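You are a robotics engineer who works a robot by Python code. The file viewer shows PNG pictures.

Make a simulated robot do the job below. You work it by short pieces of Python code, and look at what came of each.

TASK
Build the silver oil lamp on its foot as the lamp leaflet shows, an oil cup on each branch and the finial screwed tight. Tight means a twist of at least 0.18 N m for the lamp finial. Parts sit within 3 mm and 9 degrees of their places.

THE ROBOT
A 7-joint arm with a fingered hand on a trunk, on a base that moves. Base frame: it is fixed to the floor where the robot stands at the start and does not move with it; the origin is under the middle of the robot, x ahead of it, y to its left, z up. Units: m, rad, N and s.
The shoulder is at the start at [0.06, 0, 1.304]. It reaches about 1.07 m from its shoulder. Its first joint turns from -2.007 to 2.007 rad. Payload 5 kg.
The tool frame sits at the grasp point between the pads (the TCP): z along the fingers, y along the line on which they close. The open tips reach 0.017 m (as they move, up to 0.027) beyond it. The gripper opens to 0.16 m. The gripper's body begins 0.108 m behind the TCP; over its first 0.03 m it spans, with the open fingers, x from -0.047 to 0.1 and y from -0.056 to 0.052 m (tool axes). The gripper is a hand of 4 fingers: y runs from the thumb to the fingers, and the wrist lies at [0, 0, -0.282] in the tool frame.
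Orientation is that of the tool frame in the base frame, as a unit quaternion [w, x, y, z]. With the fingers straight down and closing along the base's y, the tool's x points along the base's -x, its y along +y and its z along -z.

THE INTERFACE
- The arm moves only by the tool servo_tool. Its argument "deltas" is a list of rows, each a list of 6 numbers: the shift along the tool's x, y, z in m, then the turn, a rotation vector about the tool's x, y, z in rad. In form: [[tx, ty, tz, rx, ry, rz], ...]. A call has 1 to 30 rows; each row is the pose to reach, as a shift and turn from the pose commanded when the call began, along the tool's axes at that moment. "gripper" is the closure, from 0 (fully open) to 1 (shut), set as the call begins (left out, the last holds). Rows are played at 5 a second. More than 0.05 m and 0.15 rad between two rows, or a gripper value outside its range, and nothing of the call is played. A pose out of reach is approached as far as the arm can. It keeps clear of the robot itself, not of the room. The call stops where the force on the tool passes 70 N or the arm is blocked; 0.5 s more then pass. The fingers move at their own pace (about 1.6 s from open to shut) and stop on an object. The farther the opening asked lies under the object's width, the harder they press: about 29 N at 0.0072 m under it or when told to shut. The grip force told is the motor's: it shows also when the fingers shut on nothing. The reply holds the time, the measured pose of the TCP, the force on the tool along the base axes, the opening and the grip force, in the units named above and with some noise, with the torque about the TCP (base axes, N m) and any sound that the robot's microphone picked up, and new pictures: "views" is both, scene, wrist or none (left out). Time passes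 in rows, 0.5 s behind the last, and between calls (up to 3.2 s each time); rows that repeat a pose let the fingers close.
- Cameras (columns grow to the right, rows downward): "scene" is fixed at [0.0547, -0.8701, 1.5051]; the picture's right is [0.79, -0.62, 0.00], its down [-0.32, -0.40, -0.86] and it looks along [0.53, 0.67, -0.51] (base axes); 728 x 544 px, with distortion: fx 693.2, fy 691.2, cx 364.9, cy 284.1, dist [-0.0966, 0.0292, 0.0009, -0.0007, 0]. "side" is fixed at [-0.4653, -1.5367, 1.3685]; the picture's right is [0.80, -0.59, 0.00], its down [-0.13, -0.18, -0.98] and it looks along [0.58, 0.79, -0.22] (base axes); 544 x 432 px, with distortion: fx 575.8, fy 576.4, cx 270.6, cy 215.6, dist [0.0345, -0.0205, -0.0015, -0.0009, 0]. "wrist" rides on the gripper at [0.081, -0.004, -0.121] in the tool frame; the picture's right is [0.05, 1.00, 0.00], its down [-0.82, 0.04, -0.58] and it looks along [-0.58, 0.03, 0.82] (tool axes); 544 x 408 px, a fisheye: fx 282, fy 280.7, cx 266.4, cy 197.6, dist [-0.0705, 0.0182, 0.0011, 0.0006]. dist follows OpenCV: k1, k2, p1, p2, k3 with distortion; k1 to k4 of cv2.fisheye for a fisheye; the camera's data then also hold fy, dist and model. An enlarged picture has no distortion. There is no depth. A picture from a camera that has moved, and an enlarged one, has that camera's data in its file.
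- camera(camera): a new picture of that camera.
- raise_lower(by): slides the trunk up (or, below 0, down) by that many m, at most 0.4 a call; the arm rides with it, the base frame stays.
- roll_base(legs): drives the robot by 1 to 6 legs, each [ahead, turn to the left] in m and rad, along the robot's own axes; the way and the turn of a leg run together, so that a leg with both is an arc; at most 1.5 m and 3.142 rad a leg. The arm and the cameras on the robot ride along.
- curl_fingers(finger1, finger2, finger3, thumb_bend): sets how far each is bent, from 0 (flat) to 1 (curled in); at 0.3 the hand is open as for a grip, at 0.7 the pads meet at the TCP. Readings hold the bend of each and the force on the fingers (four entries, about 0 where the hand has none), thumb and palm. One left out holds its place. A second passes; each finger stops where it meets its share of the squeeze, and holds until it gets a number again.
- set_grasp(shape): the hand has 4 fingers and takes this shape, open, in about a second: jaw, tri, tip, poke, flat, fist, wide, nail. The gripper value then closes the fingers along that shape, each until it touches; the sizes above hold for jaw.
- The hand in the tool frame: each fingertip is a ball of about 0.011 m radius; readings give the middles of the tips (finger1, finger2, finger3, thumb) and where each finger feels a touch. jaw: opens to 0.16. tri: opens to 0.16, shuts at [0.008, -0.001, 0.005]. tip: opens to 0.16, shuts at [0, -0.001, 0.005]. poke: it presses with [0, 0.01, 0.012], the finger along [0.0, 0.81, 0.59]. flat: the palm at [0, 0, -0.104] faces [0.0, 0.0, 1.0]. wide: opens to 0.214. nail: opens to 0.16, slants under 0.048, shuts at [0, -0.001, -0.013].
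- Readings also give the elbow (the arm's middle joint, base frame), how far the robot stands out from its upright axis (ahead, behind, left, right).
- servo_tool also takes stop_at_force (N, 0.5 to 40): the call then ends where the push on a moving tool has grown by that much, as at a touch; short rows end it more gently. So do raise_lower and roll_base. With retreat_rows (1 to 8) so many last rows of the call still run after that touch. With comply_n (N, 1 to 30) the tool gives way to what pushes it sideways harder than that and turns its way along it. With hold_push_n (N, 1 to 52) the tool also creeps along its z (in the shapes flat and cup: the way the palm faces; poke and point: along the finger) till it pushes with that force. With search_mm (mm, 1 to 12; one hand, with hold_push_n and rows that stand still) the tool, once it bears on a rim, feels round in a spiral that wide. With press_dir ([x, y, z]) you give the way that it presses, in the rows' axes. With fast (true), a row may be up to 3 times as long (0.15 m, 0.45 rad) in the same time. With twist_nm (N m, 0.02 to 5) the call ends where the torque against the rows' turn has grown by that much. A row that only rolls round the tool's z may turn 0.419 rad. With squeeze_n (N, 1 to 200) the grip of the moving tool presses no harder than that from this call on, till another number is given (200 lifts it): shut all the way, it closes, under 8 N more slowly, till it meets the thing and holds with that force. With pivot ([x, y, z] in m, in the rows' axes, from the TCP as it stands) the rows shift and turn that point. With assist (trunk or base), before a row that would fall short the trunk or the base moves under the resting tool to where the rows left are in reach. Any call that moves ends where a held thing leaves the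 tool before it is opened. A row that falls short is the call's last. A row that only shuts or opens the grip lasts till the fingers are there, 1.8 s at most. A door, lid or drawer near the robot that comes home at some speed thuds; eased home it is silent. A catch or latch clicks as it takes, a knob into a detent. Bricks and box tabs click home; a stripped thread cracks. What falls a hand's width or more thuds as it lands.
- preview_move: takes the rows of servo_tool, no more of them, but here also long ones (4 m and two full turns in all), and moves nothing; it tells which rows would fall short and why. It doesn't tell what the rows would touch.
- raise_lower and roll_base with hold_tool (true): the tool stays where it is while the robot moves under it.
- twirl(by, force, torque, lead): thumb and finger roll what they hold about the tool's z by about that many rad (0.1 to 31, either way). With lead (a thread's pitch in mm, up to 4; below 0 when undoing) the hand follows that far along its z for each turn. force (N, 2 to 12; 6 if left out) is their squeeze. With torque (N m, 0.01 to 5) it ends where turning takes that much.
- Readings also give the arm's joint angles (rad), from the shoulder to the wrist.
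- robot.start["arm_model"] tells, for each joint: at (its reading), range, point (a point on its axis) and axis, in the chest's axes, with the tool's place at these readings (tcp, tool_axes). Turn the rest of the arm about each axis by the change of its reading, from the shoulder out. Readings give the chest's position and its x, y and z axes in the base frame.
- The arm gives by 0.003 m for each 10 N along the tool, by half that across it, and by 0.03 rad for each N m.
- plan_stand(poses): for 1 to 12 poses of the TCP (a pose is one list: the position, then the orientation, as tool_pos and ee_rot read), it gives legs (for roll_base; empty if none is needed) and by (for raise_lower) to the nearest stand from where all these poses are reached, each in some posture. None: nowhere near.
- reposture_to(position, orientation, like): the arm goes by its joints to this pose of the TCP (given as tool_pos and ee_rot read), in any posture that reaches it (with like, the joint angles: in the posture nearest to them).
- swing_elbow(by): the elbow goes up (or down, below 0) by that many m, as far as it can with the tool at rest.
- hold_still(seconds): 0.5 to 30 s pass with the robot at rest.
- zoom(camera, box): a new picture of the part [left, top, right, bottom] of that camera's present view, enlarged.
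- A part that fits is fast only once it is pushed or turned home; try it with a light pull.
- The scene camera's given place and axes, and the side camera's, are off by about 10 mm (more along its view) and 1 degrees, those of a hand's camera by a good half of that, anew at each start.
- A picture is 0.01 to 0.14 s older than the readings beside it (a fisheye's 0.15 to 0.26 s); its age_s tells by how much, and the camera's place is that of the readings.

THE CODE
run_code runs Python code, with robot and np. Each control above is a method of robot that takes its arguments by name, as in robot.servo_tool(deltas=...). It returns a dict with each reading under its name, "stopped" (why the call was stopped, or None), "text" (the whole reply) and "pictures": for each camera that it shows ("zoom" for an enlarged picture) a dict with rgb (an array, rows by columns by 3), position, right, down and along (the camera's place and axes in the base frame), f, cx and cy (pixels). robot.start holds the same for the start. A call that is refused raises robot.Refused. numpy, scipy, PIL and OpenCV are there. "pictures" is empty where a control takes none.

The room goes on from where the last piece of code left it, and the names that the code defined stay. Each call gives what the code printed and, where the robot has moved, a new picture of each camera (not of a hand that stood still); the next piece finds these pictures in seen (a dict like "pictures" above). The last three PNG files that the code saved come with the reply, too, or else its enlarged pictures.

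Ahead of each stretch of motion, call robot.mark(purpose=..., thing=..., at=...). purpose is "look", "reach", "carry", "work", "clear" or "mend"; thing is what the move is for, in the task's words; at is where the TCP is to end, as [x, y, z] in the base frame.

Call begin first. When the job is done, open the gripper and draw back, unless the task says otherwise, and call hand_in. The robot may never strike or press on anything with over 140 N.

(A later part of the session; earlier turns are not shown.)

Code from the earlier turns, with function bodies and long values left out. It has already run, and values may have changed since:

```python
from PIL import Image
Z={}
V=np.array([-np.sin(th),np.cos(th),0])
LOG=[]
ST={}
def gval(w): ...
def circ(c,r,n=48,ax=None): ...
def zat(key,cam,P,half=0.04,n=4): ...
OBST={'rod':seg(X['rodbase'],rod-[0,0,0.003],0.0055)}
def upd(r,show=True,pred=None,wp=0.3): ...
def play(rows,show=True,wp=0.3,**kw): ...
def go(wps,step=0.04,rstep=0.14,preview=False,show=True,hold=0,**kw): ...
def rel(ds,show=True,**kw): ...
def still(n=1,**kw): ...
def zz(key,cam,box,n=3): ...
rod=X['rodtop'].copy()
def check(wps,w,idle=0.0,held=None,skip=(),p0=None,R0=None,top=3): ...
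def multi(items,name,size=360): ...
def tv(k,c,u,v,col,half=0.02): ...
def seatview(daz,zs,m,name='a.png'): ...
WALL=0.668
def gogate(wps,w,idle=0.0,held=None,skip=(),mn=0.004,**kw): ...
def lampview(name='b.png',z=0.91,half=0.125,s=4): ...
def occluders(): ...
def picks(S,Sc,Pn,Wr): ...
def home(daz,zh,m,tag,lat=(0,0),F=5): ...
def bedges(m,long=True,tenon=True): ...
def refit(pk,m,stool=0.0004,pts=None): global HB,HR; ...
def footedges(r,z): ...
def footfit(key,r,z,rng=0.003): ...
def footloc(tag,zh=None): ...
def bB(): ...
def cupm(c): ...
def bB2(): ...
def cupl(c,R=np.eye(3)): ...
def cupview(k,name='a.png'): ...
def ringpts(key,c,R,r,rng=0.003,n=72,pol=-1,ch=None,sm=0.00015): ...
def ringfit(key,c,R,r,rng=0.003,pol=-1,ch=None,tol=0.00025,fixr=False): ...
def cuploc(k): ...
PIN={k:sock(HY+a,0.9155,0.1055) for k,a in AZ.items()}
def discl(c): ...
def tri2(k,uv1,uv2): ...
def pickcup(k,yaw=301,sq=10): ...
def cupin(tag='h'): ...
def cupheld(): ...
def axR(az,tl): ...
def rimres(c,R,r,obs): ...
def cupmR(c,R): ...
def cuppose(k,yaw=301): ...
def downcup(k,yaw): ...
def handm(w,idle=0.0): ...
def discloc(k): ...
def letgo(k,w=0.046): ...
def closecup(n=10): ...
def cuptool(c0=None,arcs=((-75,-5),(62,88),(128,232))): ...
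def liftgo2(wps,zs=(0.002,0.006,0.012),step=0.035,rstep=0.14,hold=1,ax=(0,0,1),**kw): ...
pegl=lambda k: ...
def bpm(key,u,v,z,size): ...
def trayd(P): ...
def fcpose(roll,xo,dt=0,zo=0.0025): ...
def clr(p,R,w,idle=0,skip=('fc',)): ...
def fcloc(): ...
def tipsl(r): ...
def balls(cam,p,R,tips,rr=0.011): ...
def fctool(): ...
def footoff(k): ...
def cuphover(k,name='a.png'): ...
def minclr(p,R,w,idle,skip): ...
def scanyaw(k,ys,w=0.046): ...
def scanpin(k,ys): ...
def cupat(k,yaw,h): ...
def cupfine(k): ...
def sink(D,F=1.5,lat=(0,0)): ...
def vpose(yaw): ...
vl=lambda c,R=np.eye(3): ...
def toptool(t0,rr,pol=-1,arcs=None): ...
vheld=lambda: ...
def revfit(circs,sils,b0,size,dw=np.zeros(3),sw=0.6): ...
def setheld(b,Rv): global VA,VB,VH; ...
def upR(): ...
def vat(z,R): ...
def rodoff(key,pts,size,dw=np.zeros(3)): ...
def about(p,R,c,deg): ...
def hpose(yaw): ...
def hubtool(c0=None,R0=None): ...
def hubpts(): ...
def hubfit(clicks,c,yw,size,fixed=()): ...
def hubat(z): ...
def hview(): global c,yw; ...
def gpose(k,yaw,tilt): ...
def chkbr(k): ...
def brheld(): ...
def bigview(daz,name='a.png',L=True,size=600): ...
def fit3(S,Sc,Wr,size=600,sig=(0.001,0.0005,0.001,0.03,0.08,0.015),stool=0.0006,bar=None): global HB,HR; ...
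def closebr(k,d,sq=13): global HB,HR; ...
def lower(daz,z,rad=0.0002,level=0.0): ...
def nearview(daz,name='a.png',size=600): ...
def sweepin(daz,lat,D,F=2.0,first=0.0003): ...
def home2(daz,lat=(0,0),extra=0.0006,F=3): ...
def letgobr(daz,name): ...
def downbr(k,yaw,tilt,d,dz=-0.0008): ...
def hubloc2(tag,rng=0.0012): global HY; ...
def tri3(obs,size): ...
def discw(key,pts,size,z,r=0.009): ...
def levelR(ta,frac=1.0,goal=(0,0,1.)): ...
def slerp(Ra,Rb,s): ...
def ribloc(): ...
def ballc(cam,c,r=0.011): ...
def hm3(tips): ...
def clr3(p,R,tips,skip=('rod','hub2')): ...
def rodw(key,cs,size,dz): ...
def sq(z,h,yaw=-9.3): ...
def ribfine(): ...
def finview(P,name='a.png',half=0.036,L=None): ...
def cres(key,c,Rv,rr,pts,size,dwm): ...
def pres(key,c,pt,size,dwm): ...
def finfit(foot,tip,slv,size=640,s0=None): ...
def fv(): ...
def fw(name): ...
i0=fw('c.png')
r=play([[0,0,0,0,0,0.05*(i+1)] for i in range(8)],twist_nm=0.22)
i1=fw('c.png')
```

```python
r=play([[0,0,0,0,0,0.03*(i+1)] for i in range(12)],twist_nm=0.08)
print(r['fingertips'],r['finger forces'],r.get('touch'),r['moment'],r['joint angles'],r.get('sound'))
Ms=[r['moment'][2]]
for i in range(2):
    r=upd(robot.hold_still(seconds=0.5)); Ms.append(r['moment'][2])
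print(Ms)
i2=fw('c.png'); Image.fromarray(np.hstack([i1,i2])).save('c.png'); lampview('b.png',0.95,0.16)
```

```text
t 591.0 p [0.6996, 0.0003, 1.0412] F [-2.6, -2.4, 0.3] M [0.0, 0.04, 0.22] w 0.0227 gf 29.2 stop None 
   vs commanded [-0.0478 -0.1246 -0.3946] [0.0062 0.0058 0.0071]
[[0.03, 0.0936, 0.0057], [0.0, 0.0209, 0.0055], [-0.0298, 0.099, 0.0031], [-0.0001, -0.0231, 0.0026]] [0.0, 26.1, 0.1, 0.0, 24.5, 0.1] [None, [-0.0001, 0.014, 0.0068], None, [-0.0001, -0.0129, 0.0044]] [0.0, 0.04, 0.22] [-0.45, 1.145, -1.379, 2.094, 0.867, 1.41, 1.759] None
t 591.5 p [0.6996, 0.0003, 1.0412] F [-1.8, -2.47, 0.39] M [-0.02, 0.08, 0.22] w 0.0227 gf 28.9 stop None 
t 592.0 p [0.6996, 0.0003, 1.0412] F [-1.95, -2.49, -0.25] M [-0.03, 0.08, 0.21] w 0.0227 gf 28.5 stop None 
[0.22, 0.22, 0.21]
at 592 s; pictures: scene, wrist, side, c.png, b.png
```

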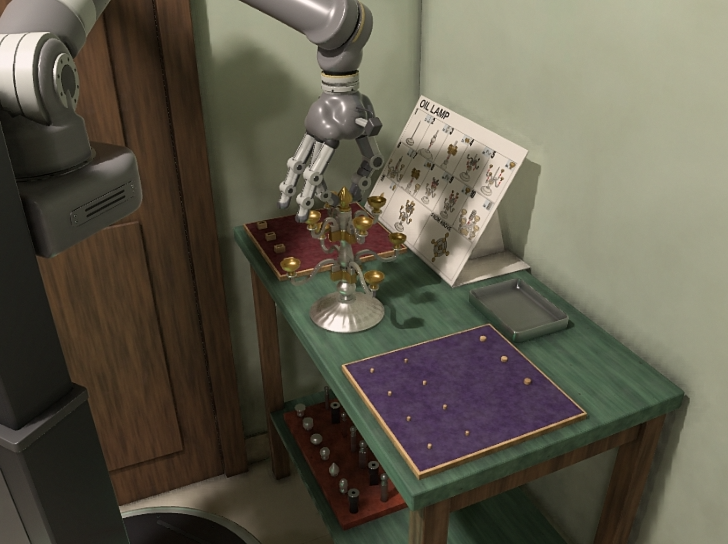

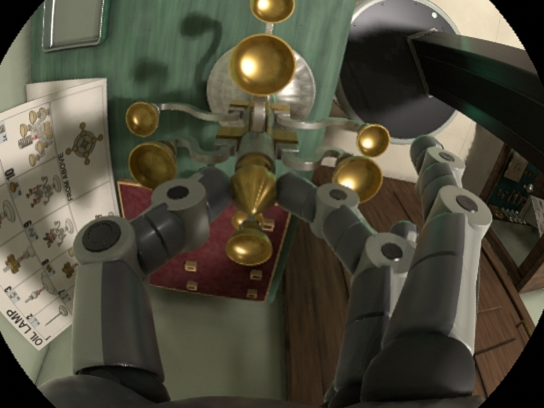

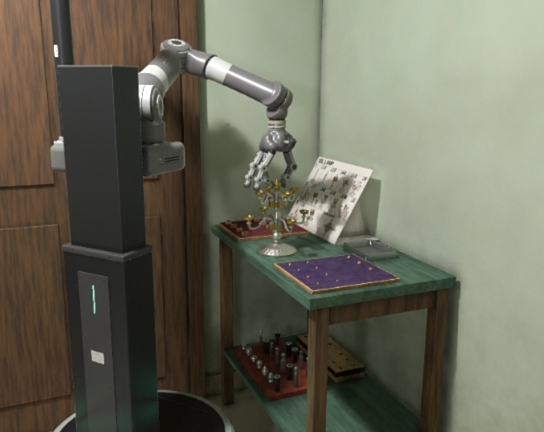

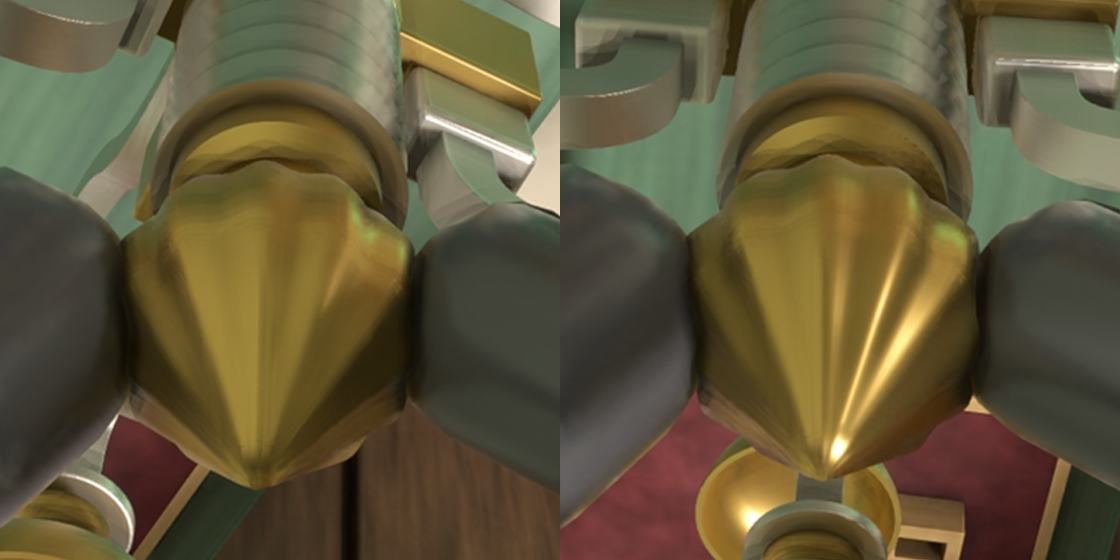

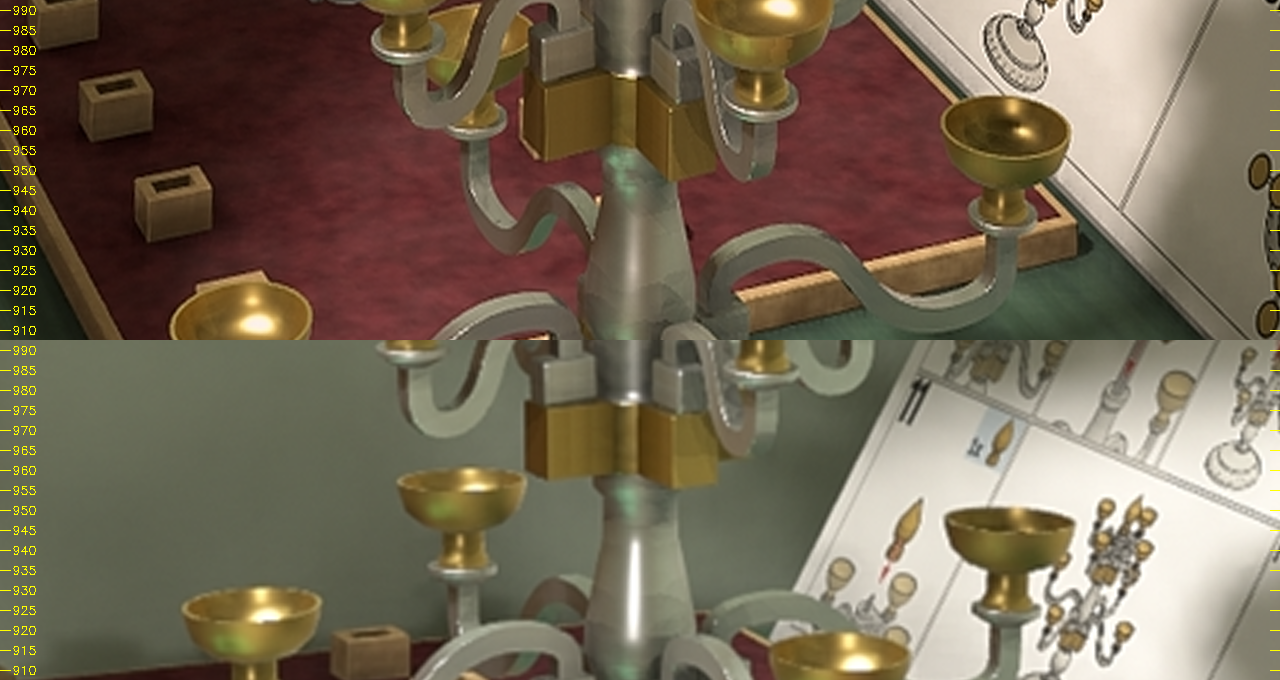

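```python
s=ST['R'].T@np.array([-0.0004,-0.0005,0])
r=play([[float(s[0]*min(1,(i+1)/3)),float(s[1]*min(1,(i+1)/3)),0,0,0,0.03*(i+1)] for i in range(10)],twist_nm=0.07)
print(r['fingertips'],r['finger forces'],r.get('touch'),r['moment'],r['joint angles'],r.get('sound'))
Ms=[r['moment'][2]]
r=upd(robot.hold_still(seconds=0.5)); Ms.append(r['moment'][2])
print(Ms, [l for l in r['text'].split('\n') if 'sound' in l or 'heard' in l])
i3=fw('c.png'); Image.fromarray(np.hstack([i2,i3])).save('c.png'); lampview('b.png',0.95,0.16)
```

```text
t 594.4 p [0.6995, 0.0002, 1.0412] F [-0.8, 0.6, -0.5] M [0.02, 0.08, 0.13] w 0.0226 gf 28.5 stop stopped in row 8: the torque grew by the amount asked; the commanded pose is now the measured one 
[[0.03, 0.0936, 0.0057], [0.0, 0.0209, 0.0055], [-0.0298, 0.099, 0.0031], [-0.0001, -0.0231, 0.0026]] [0.0, 26.0, 0.0, 0.1, 25.7, 0.1] [None, [-0.0004, 0.0143, 0.0072], None, [0.0002, -0.0133, 0.0055]] [0.02, 0.08, 0.13] [-0.457, 1.183, -1.405, 2.098, 0.883, 1.456, 1.92] None
t 594.9 p [0.6995, 0.0003, 1.0412] F [-0.04, 0.12, -0.23] M [0.02, 0.04, 0.12] w 0.0226 gf 28.9 stop None 
[0.13, 0.12] []
at 595 s; pictures: scene, wrist, side, c.png, b.png
```

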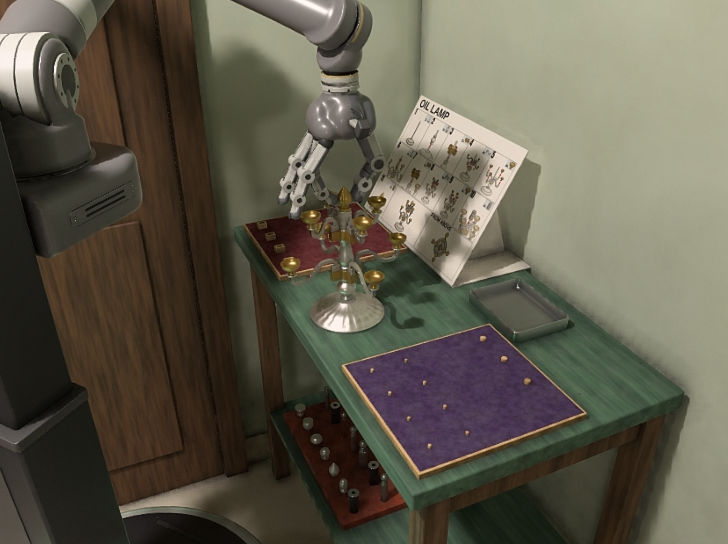

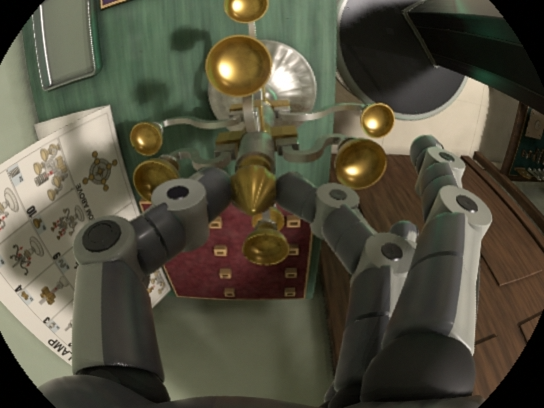

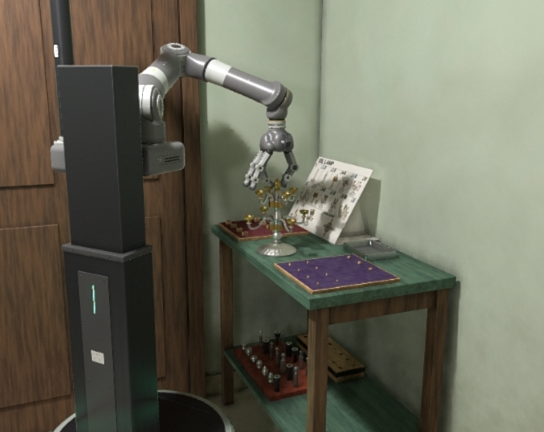

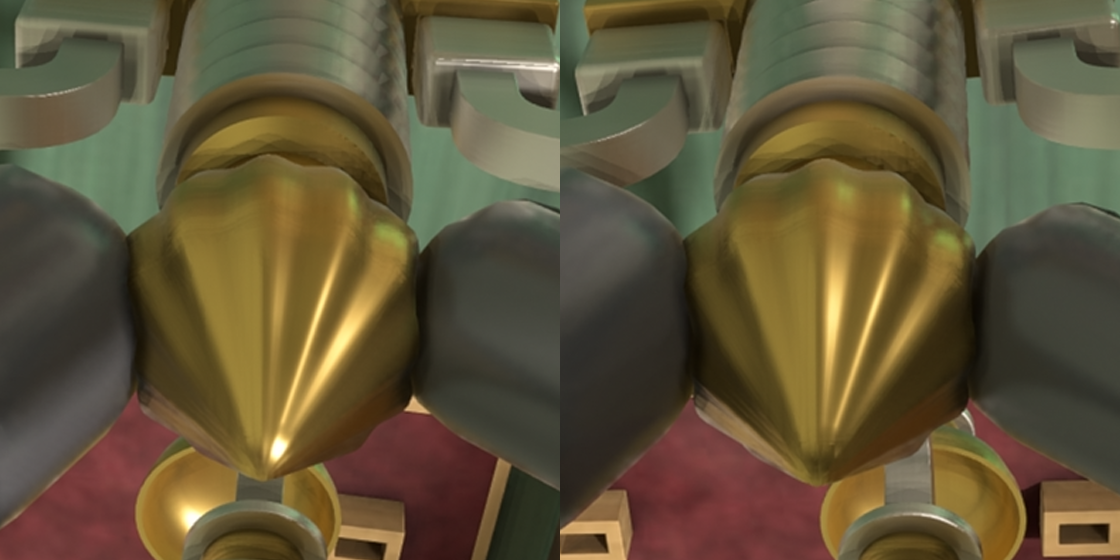

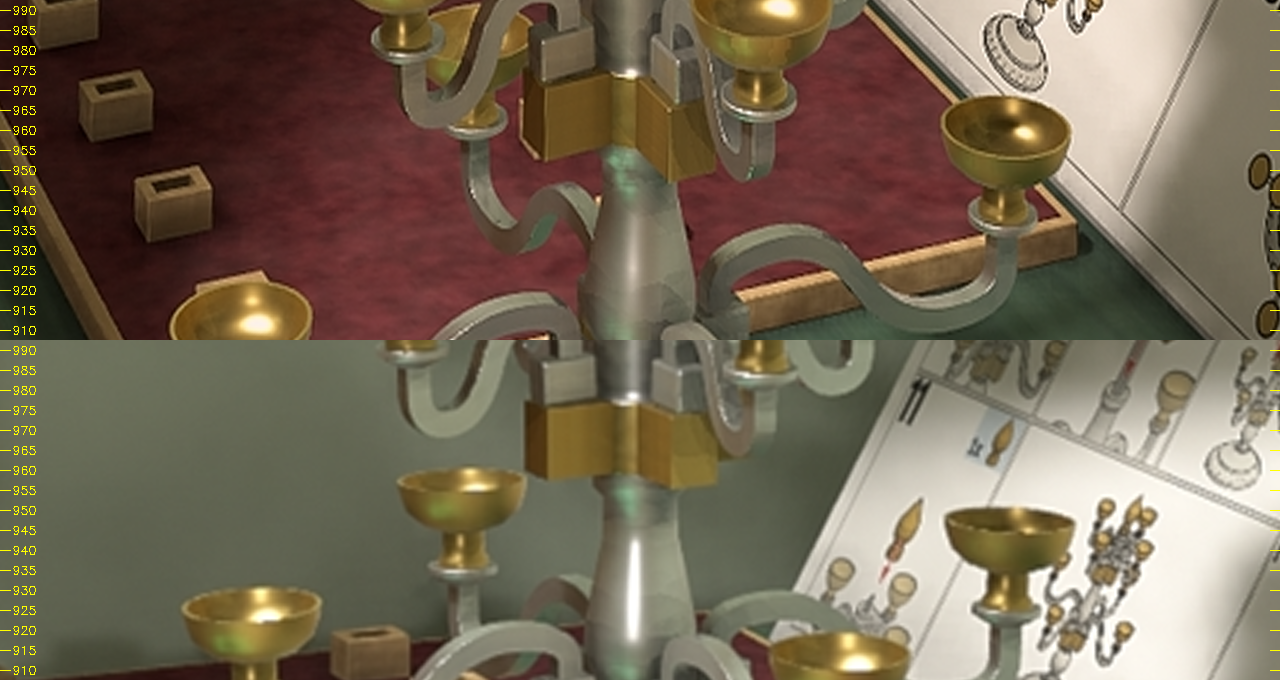

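```python
print(r['text'])
fv()
```

```text
time: 594.9
tool_pos: [0.6995, 0.0003, 1.0412]
ee_rot: [-0.002, -0.584, 0.812, -0.008]
contact_force: [-0.4, -0.1, 0.3]
mean force: [-0.04, 0.12, -0.23]
moment: [0.02, 0.04, 0.12]
grip_width: 0.0226
gripper_force: 28.9
shape: tip
bend: [0.27, 0.65, 0.23, 0.64]
finger forces: [0.0, 26.1, 0.1, 0.1, 25.9, 0.0]
fingertips: [[0.03, 0.0936, 0.0057], [0.0, 0.0209, 0.0055], [-0.0298, 0.099, 0.0031], [-0.0001, -0.0231, 0.0026]]
touch: [-, [-0.0004, 0.0139, 0.007], -, [-0.0003, -0.0135, 0.0053]]
joint angles: [-0.457, 1.183, -1.405, 2.098, 0.883, 1.456, 1.92]
elbow: [0.4993, 0.3229, 1.4398]
trunk travel left (down, up): [-0.908, 0.082]
robot x, y, heading: [0.1939, 0.0425, 0.444]
stands out: [0.509, 0.302, 0.345, 0.345]
chest position: [0.1929, 0.0417, 1.2987]
chest axes: [[0.9043, 0.4268, -0.0001], [-0.4268, 0.9043, 0.0], [0.0001, 0.0, 1.0]]
at 595 s; pictures: a.png
```

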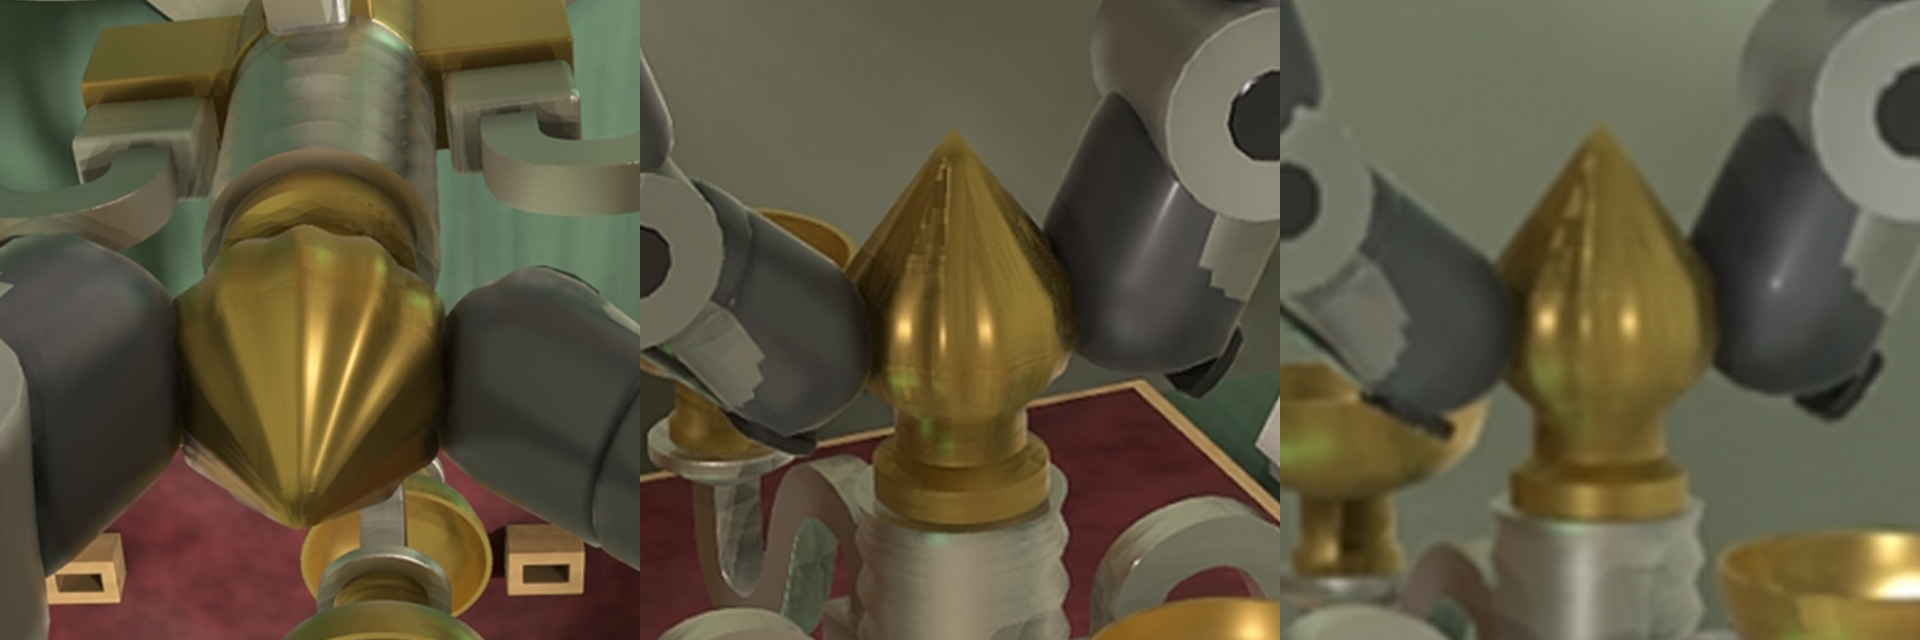

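```python
print(ST.keys())
p=ST['p'].copy(); R0=ST['R']; print('yaw',np.degrees(np.arctan2(-R0[1,0],-R0[0,0])))
OBST['Fin']=np.array([np.r_[rod[:2],1.024,0.01],np.r_[rod[:2],1.0368,0.0135],np.r_[rod[:2],1.052,0.006]])
wps=[(p+[0,0,0.02],R0),(p+[0,0,0.05],R0),(p+[-0.025,-0.005,0.10],R0),(p+[-0.07,-0.015,0.15],R0)]
print(check(wps,0.05,0,None,(),top=4)); go(wps,preview=True)
```

```text
dict_keys(['r', 'p', 'R'])
yaw 71.51359483361166
  check: Fin 10mm @0.00 [ 0.    -0.036  0.004]; Kc 16mm @0.00 [0.    0.036 0.005]; Ka 16mm @0.00 [ 0.    -0.036  0.004]; rod 24mm @0.00 [ 0.    -0.036  0.004]
0.01049314066513428
7 every row is in reach
at 595 s; pictures: scene, wrist, side
```

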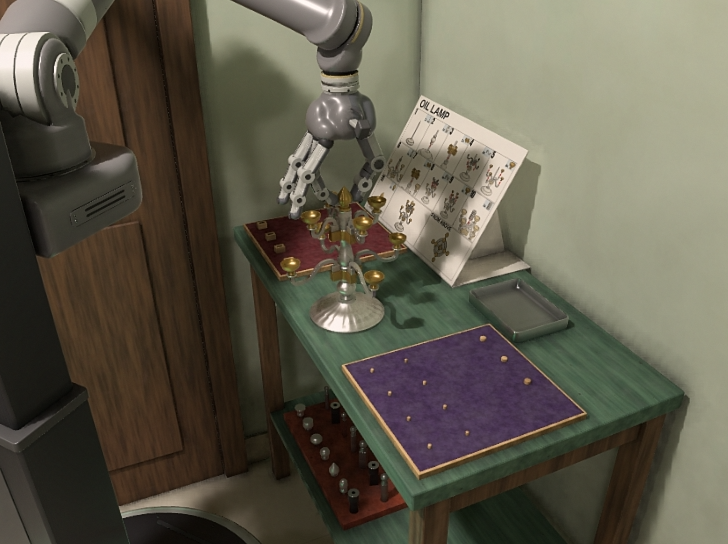

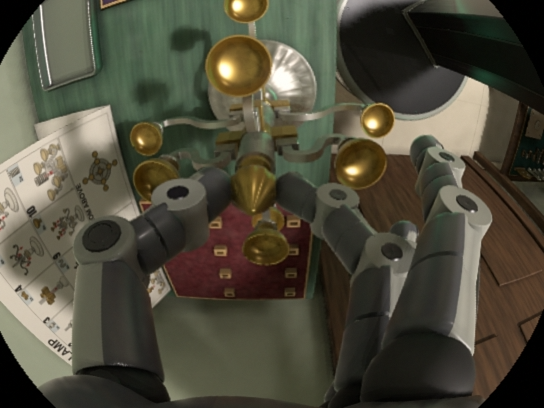

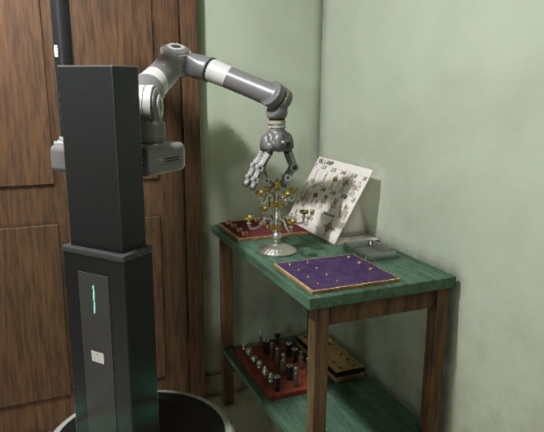

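```python
keys=set()
for L in LOG: keys|=set(L.keys())
print(keys); print([(L['time'],[l for l in L['text'].split('\n') if any(w in l for w in ('sound','heard','crack','thud','click'))]) for L in LOG if any(w in L['text'] for w in ('sound','heard','crack','thud','click'))])
robot.mark(purpose='clear',thing='lamp finial',at=[float(a) for a in wps[-1][0]])
r=still(1,gripper=gval(0.05)); print(r['fingertips'],r['finger forces'])
assert r['grip_width']>0.04 and max(r['finger forces'])<0.5
r=go(wps,step=0.025,gripper=0.0,hold=1)
print(r['fingertips'])
def whole(name):
    multi([(c,np.r_[rod[:2],0.93],0.15,[]) for c in ('scene','side')],name,size=900)
whole('a.png')
```

```text
{'shape', 'elbow', 'fingers rolled', 'time', 'bend', 'stopped in row 7', 'ee_rot', 'stopped in row 9', 'moment', 'gripper_force', 'text', 'stopped in row 12', 'finger forces', 'stopped', "joints allow a turn about the tool's z of", 'stopped in row 8', 'stopped in row 6', 'joint angles', 'stopped in row 10', 'chest position', 'chest axes', 'tool_pos', 'fingertips', 'mean force', 'trunk travel left (down, up)', 'touch', 'contact_force', 'strokes', 'grip_width', 'stopped in row 4', 'robot x, y, heading', 'stopped in row 3', 'stands out'}
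[]
t 596.4 p [0.6996, 0.0004, 1.0412] F [0.06, 0.01, 0.35] M [-0.02, 0.02, 0.0] w 0.0499 gf 0.1 stop None 
   vs commanded [ 0.2595 -0.4954  0.3323] [ 0.002  -0.0024 -0.0021]
[[0.03, 0.1204, -0.011], [-0.0001, 0.0358, 0.0053], [-0.0302, 0.1239, -0.014], [-0.0009, -0.037, 0.004]] [0.0, 0.0, 0.0, 0.1, 0.0, 0.0]
t 598.9 p [0.6313, -0.0144, 1.1904] F [-0.4, 0.1, 0.2] M [0.01, 0.0, 0.01] w 0.1594 gf 0.0 stop None 
   vs commanded [ 1.2963  0.4195 -0.61  ] [-0.0057  0.0028 -0.0022]
   q [-0.648, 0.934, -1.763, 2.189, 0.466, 1.585, 1.906]
[[0.0298, 0.1188, -0.0099], [-0.0003, 0.0896, 0.0052], [-0.0295, 0.1243, -0.0148], [-0.0008, -0.0921, 0.0054]]
at 599 s; pictures: scene, wrist, side, a.png
```

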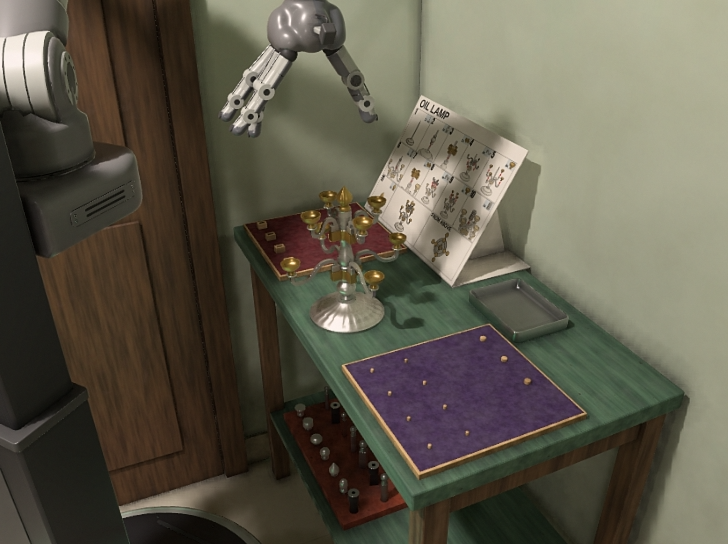

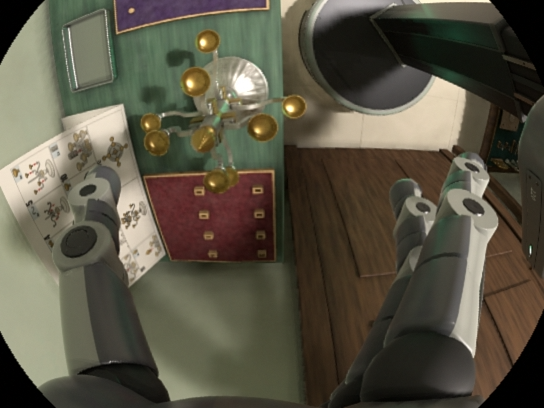

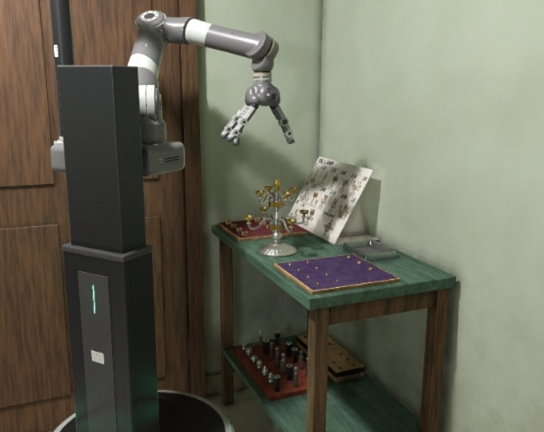

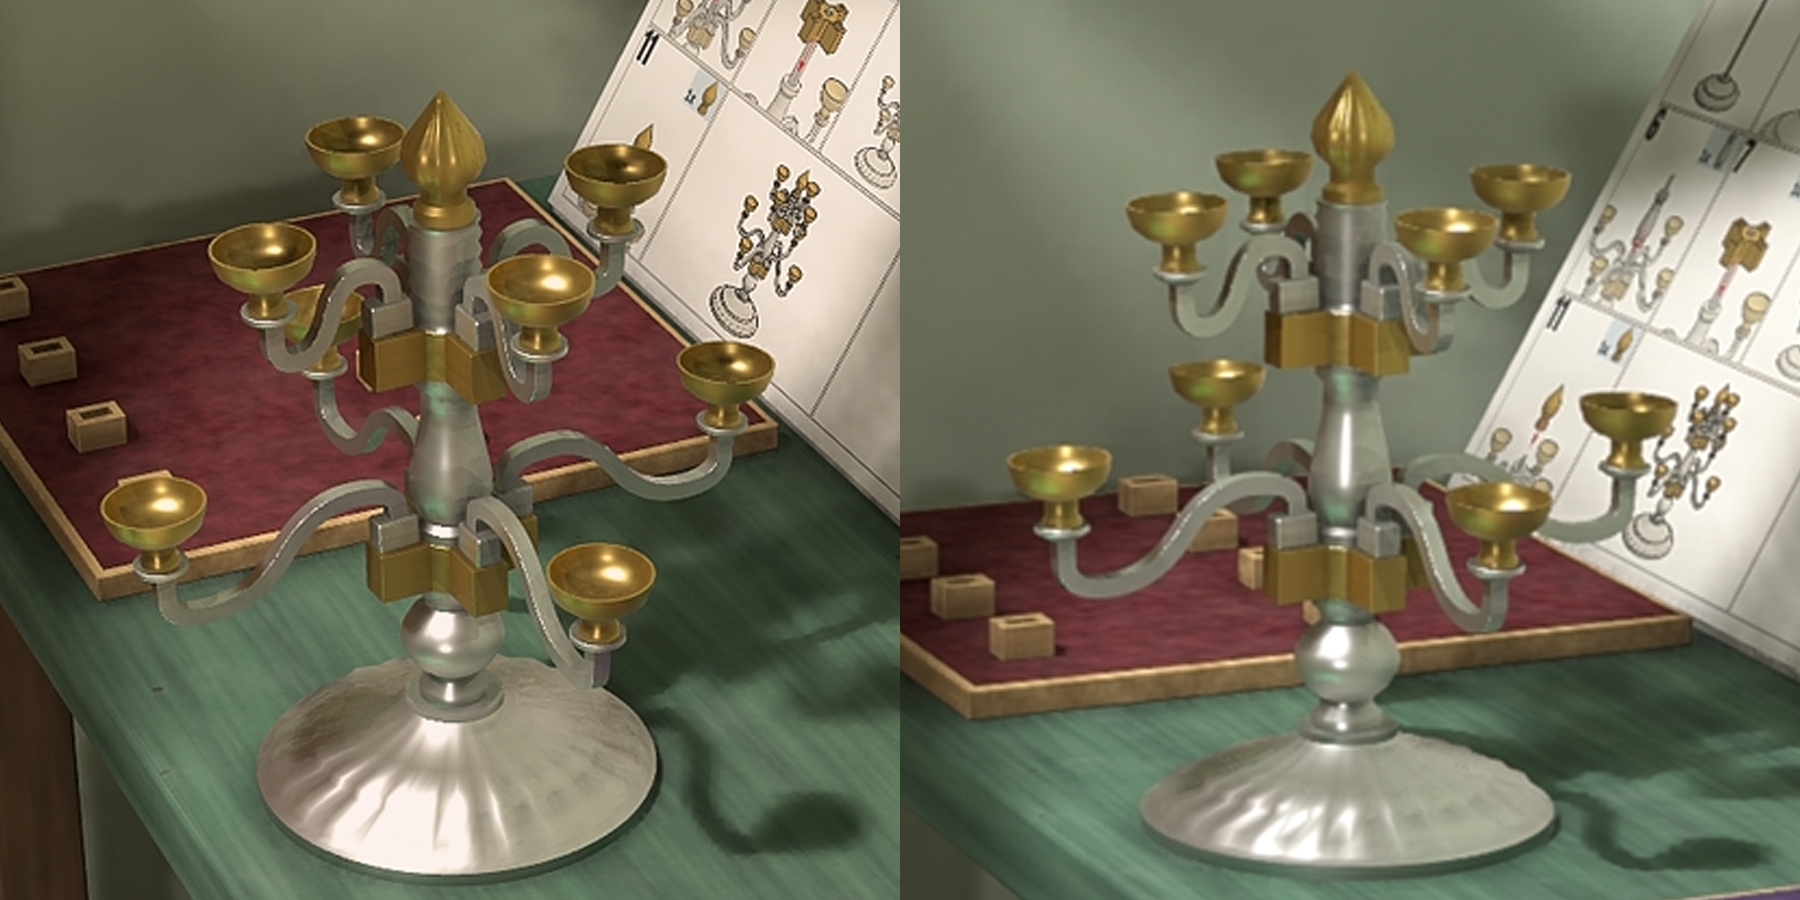

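```python
def grid(items,name,size,cols):
    multi(items,name,size=size); im=np.array(Image.open(name)); n=len(items)
    Image.fromarray(np.vstack([im[:,i*size:(i+cols)*size] for i in range(0,n,cols)])).save(name)
grid([('side',PIN[k]+[0,0,0.010],0.022,[]) for k in 'abcdABCD'],'a.png',380,4)
grid([(c,np.r_[rod[:2],z],0.036,[]) for c in ('scene','side') for z in (0.85,0.90,0.982,1.025)],'b.png',420,4)
zz('lf','scene',[355,85,540,295],3); Image.fromarray(Z['lf']['rgb']).resize((1100,int(1100*Z['lf']['rgb'].shape[0]/Z['lf']['rgb'].shape[1])),Image.BICUBIC).save('c.png')
```

```text
at 599 s; pictures: a.png, b.png, c.png
```

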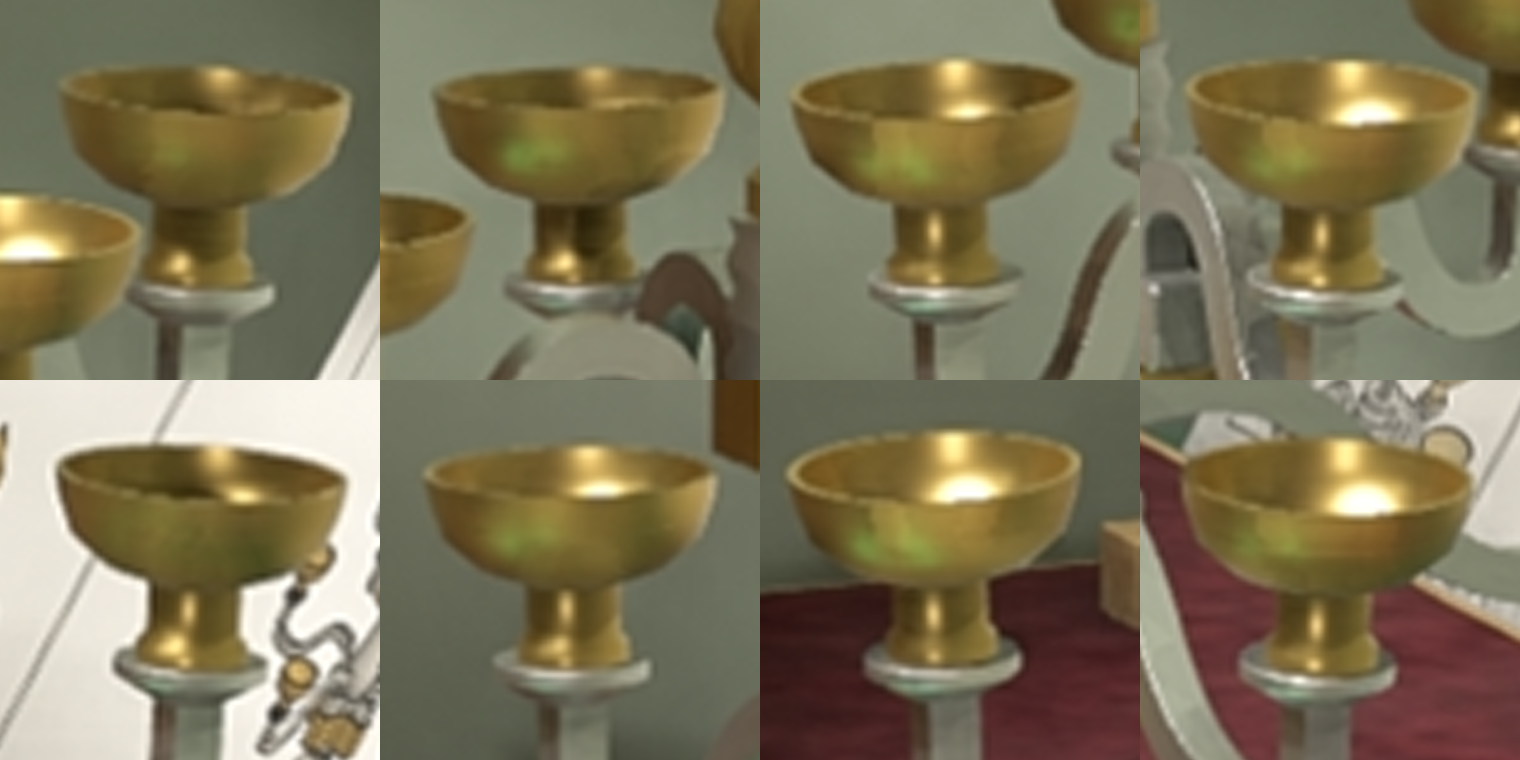

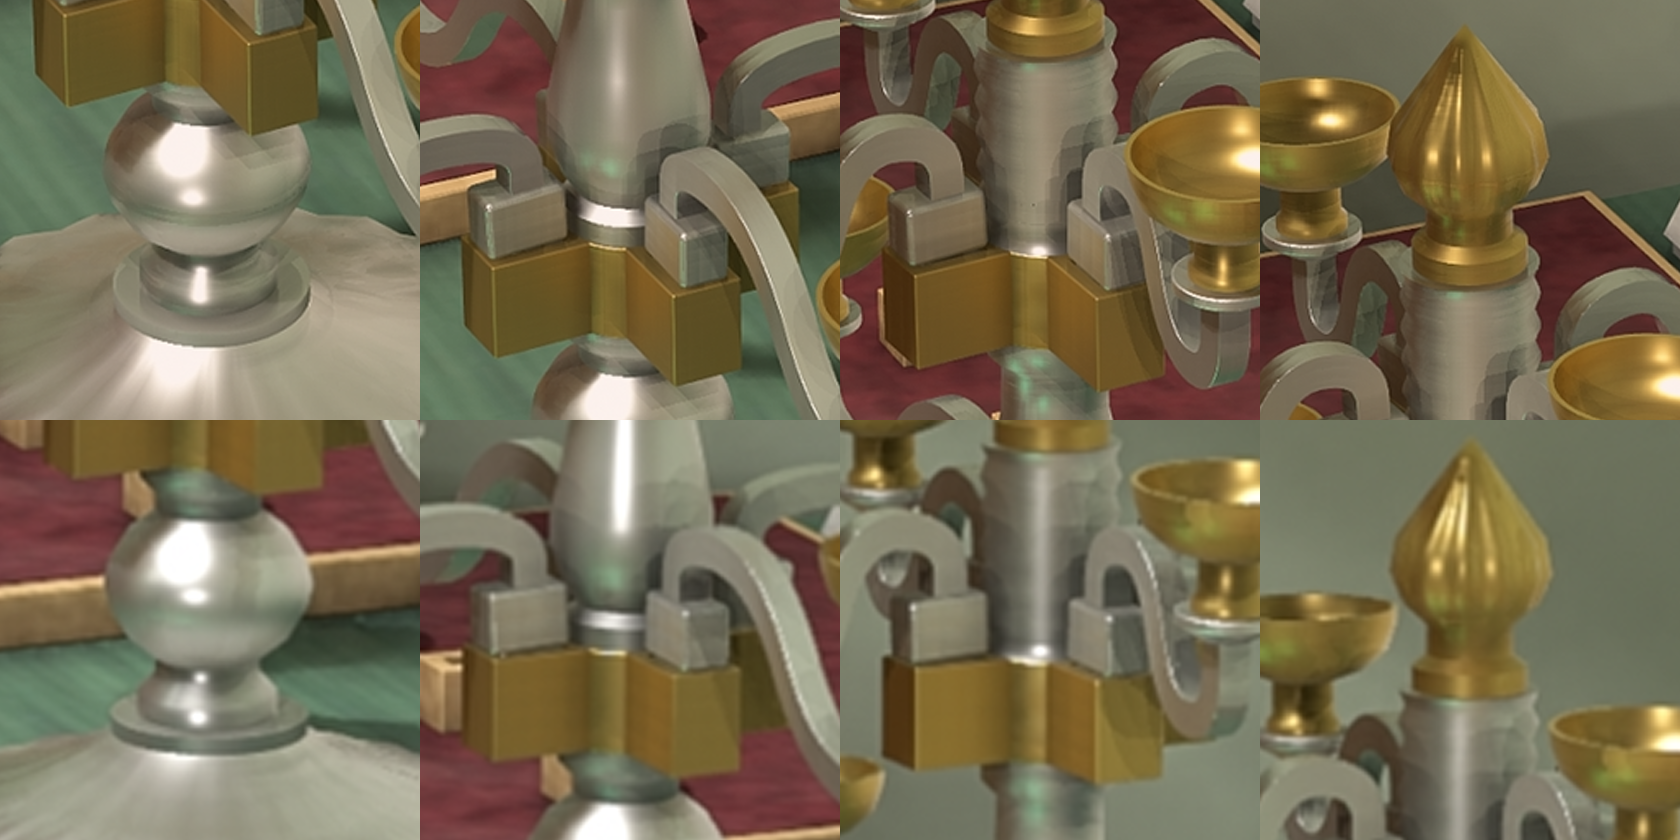

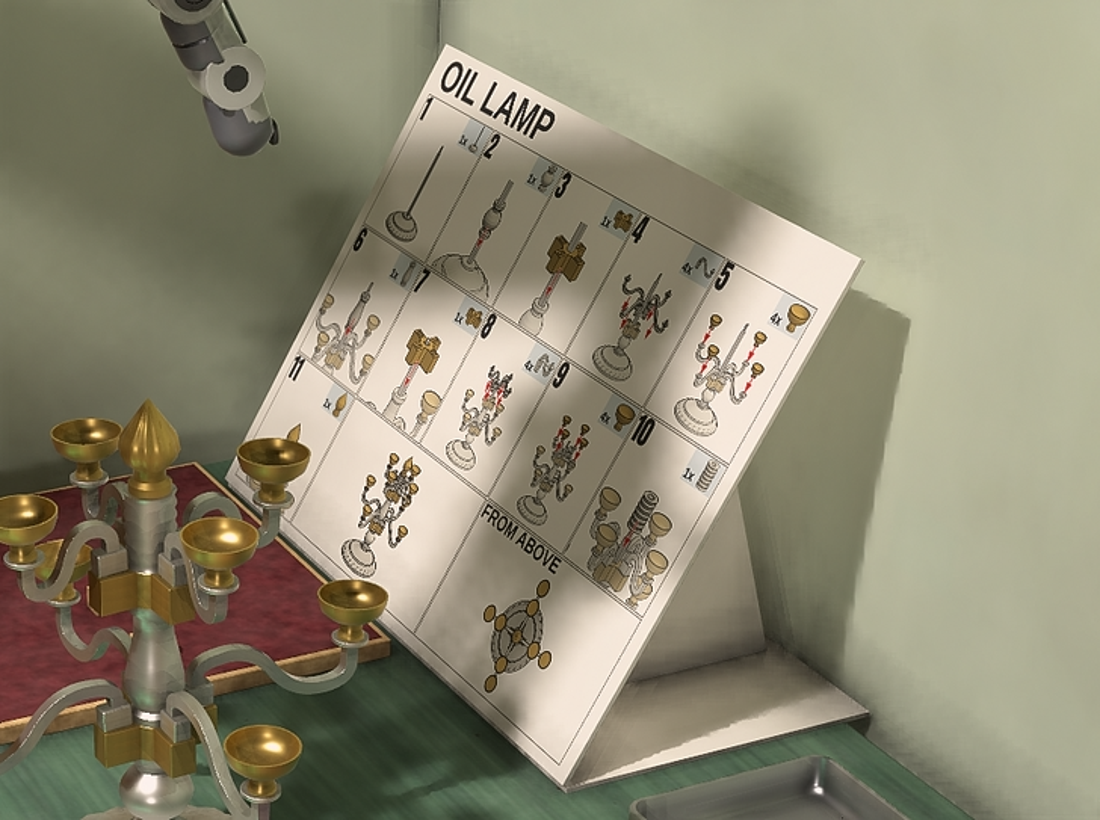

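```python
out={}; ims=[]
for k in 'abcdABCD':
    c0=PIN[k]+[0,0,0.0215]
    try:
        zat('wc','wrist',c0,0.03,n=3); best=None
        for pol in (-1,1):
            try:
                c,rad,n,P=ringfit('wc',c0,np.eye(3),0.017,rng=0.005,pol=pol,tol=0.0004)
                if best is None or n>best[2]: best=(c,rad,n)
            except Exception as e: pass
        out[k]=best; print(k,((best[0]-c0)*1000).round(1),'r %.1f n %d'%(best[1]*1000,best[2]))
    except Exception as e: print(k,e)
for ks in ('abcd','ABCD'):
    Q=np.array([out[k][0][:2] for k in ks]); m=Q.mean(0); D=Q-m
    print(ks,'centre-rod',((m-rod[:2])*1000).round(1),'radii',(np.linalg.norm(D,axis=1)*1000).round(1),'az',((np.degrees(np.arctan2(D[:,1],D[:,0]))+45)%90-45).round(1))
multi([('wrist',np.r_[rod[:2],0.98],0.15,[circ(out[k][0],out[k][1]) for k in out])],'a.png',size=1000)
```

```text
a [1.7 0.2 0. ] r 15.9 n 67
b [2.2 2.  0. ] r 16.8 n 57
c [-0.7  2.3  0. ] r 16.0 n 61
d [-0.1 -0.2  0. ] r 16.1 n 66
A [ 0.9 -0.2  0. ] r 15.7 n 51
B [-0.2  1.9  0. ] r 16.4 n 30
C [-0.9  2.8  0. ] r 15.9 n 71
D [-1.1 -0.7  0. ] r 16.0 n 72
abcd centre-rod [1.1 2. ] radii [64.  63.8 64.5 64.1] az [-9.2 -9.5 -9.4 -9. ]
ABCD centre-rod [0.8 1.3] radii [106.2 106.  106.  106.4] az [-10.8 -10.6 -11.1 -10.7]
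at 599 s; pictures: a.png
```

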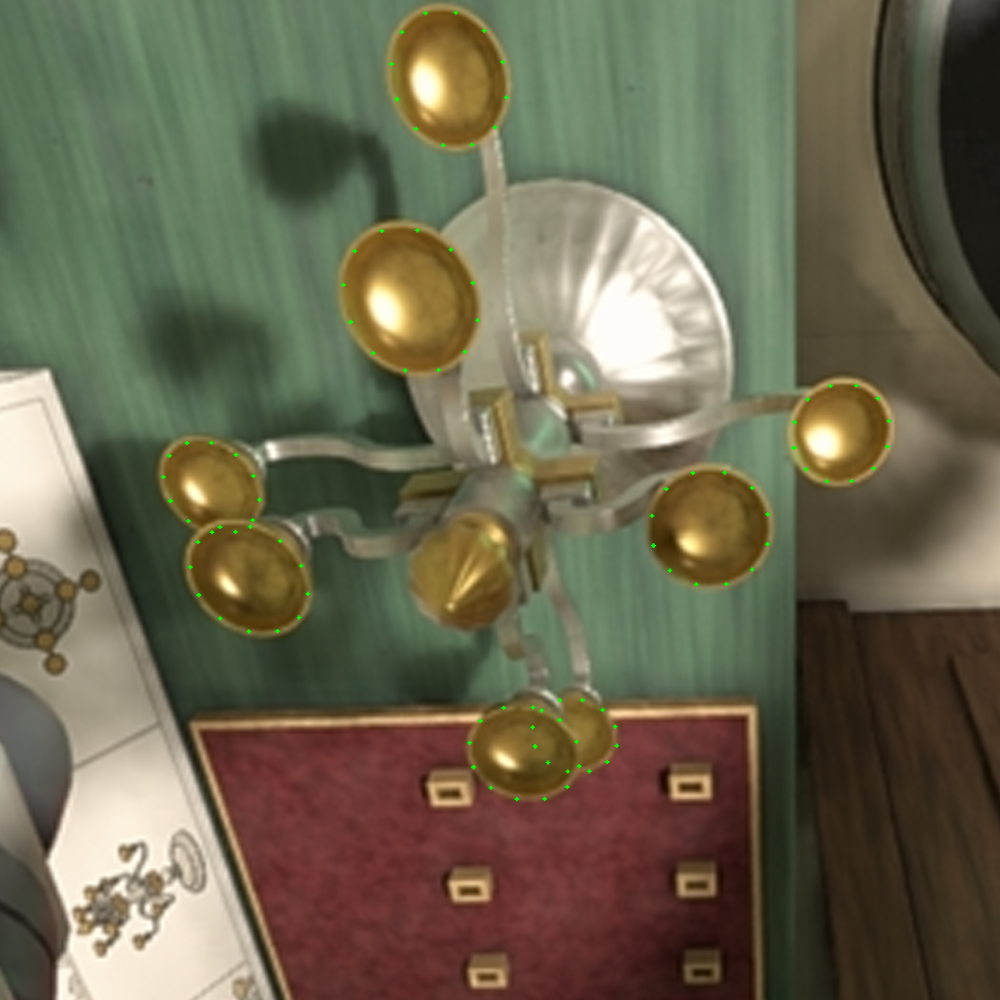

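Request:
hand_in()

```text
Handed in.
```

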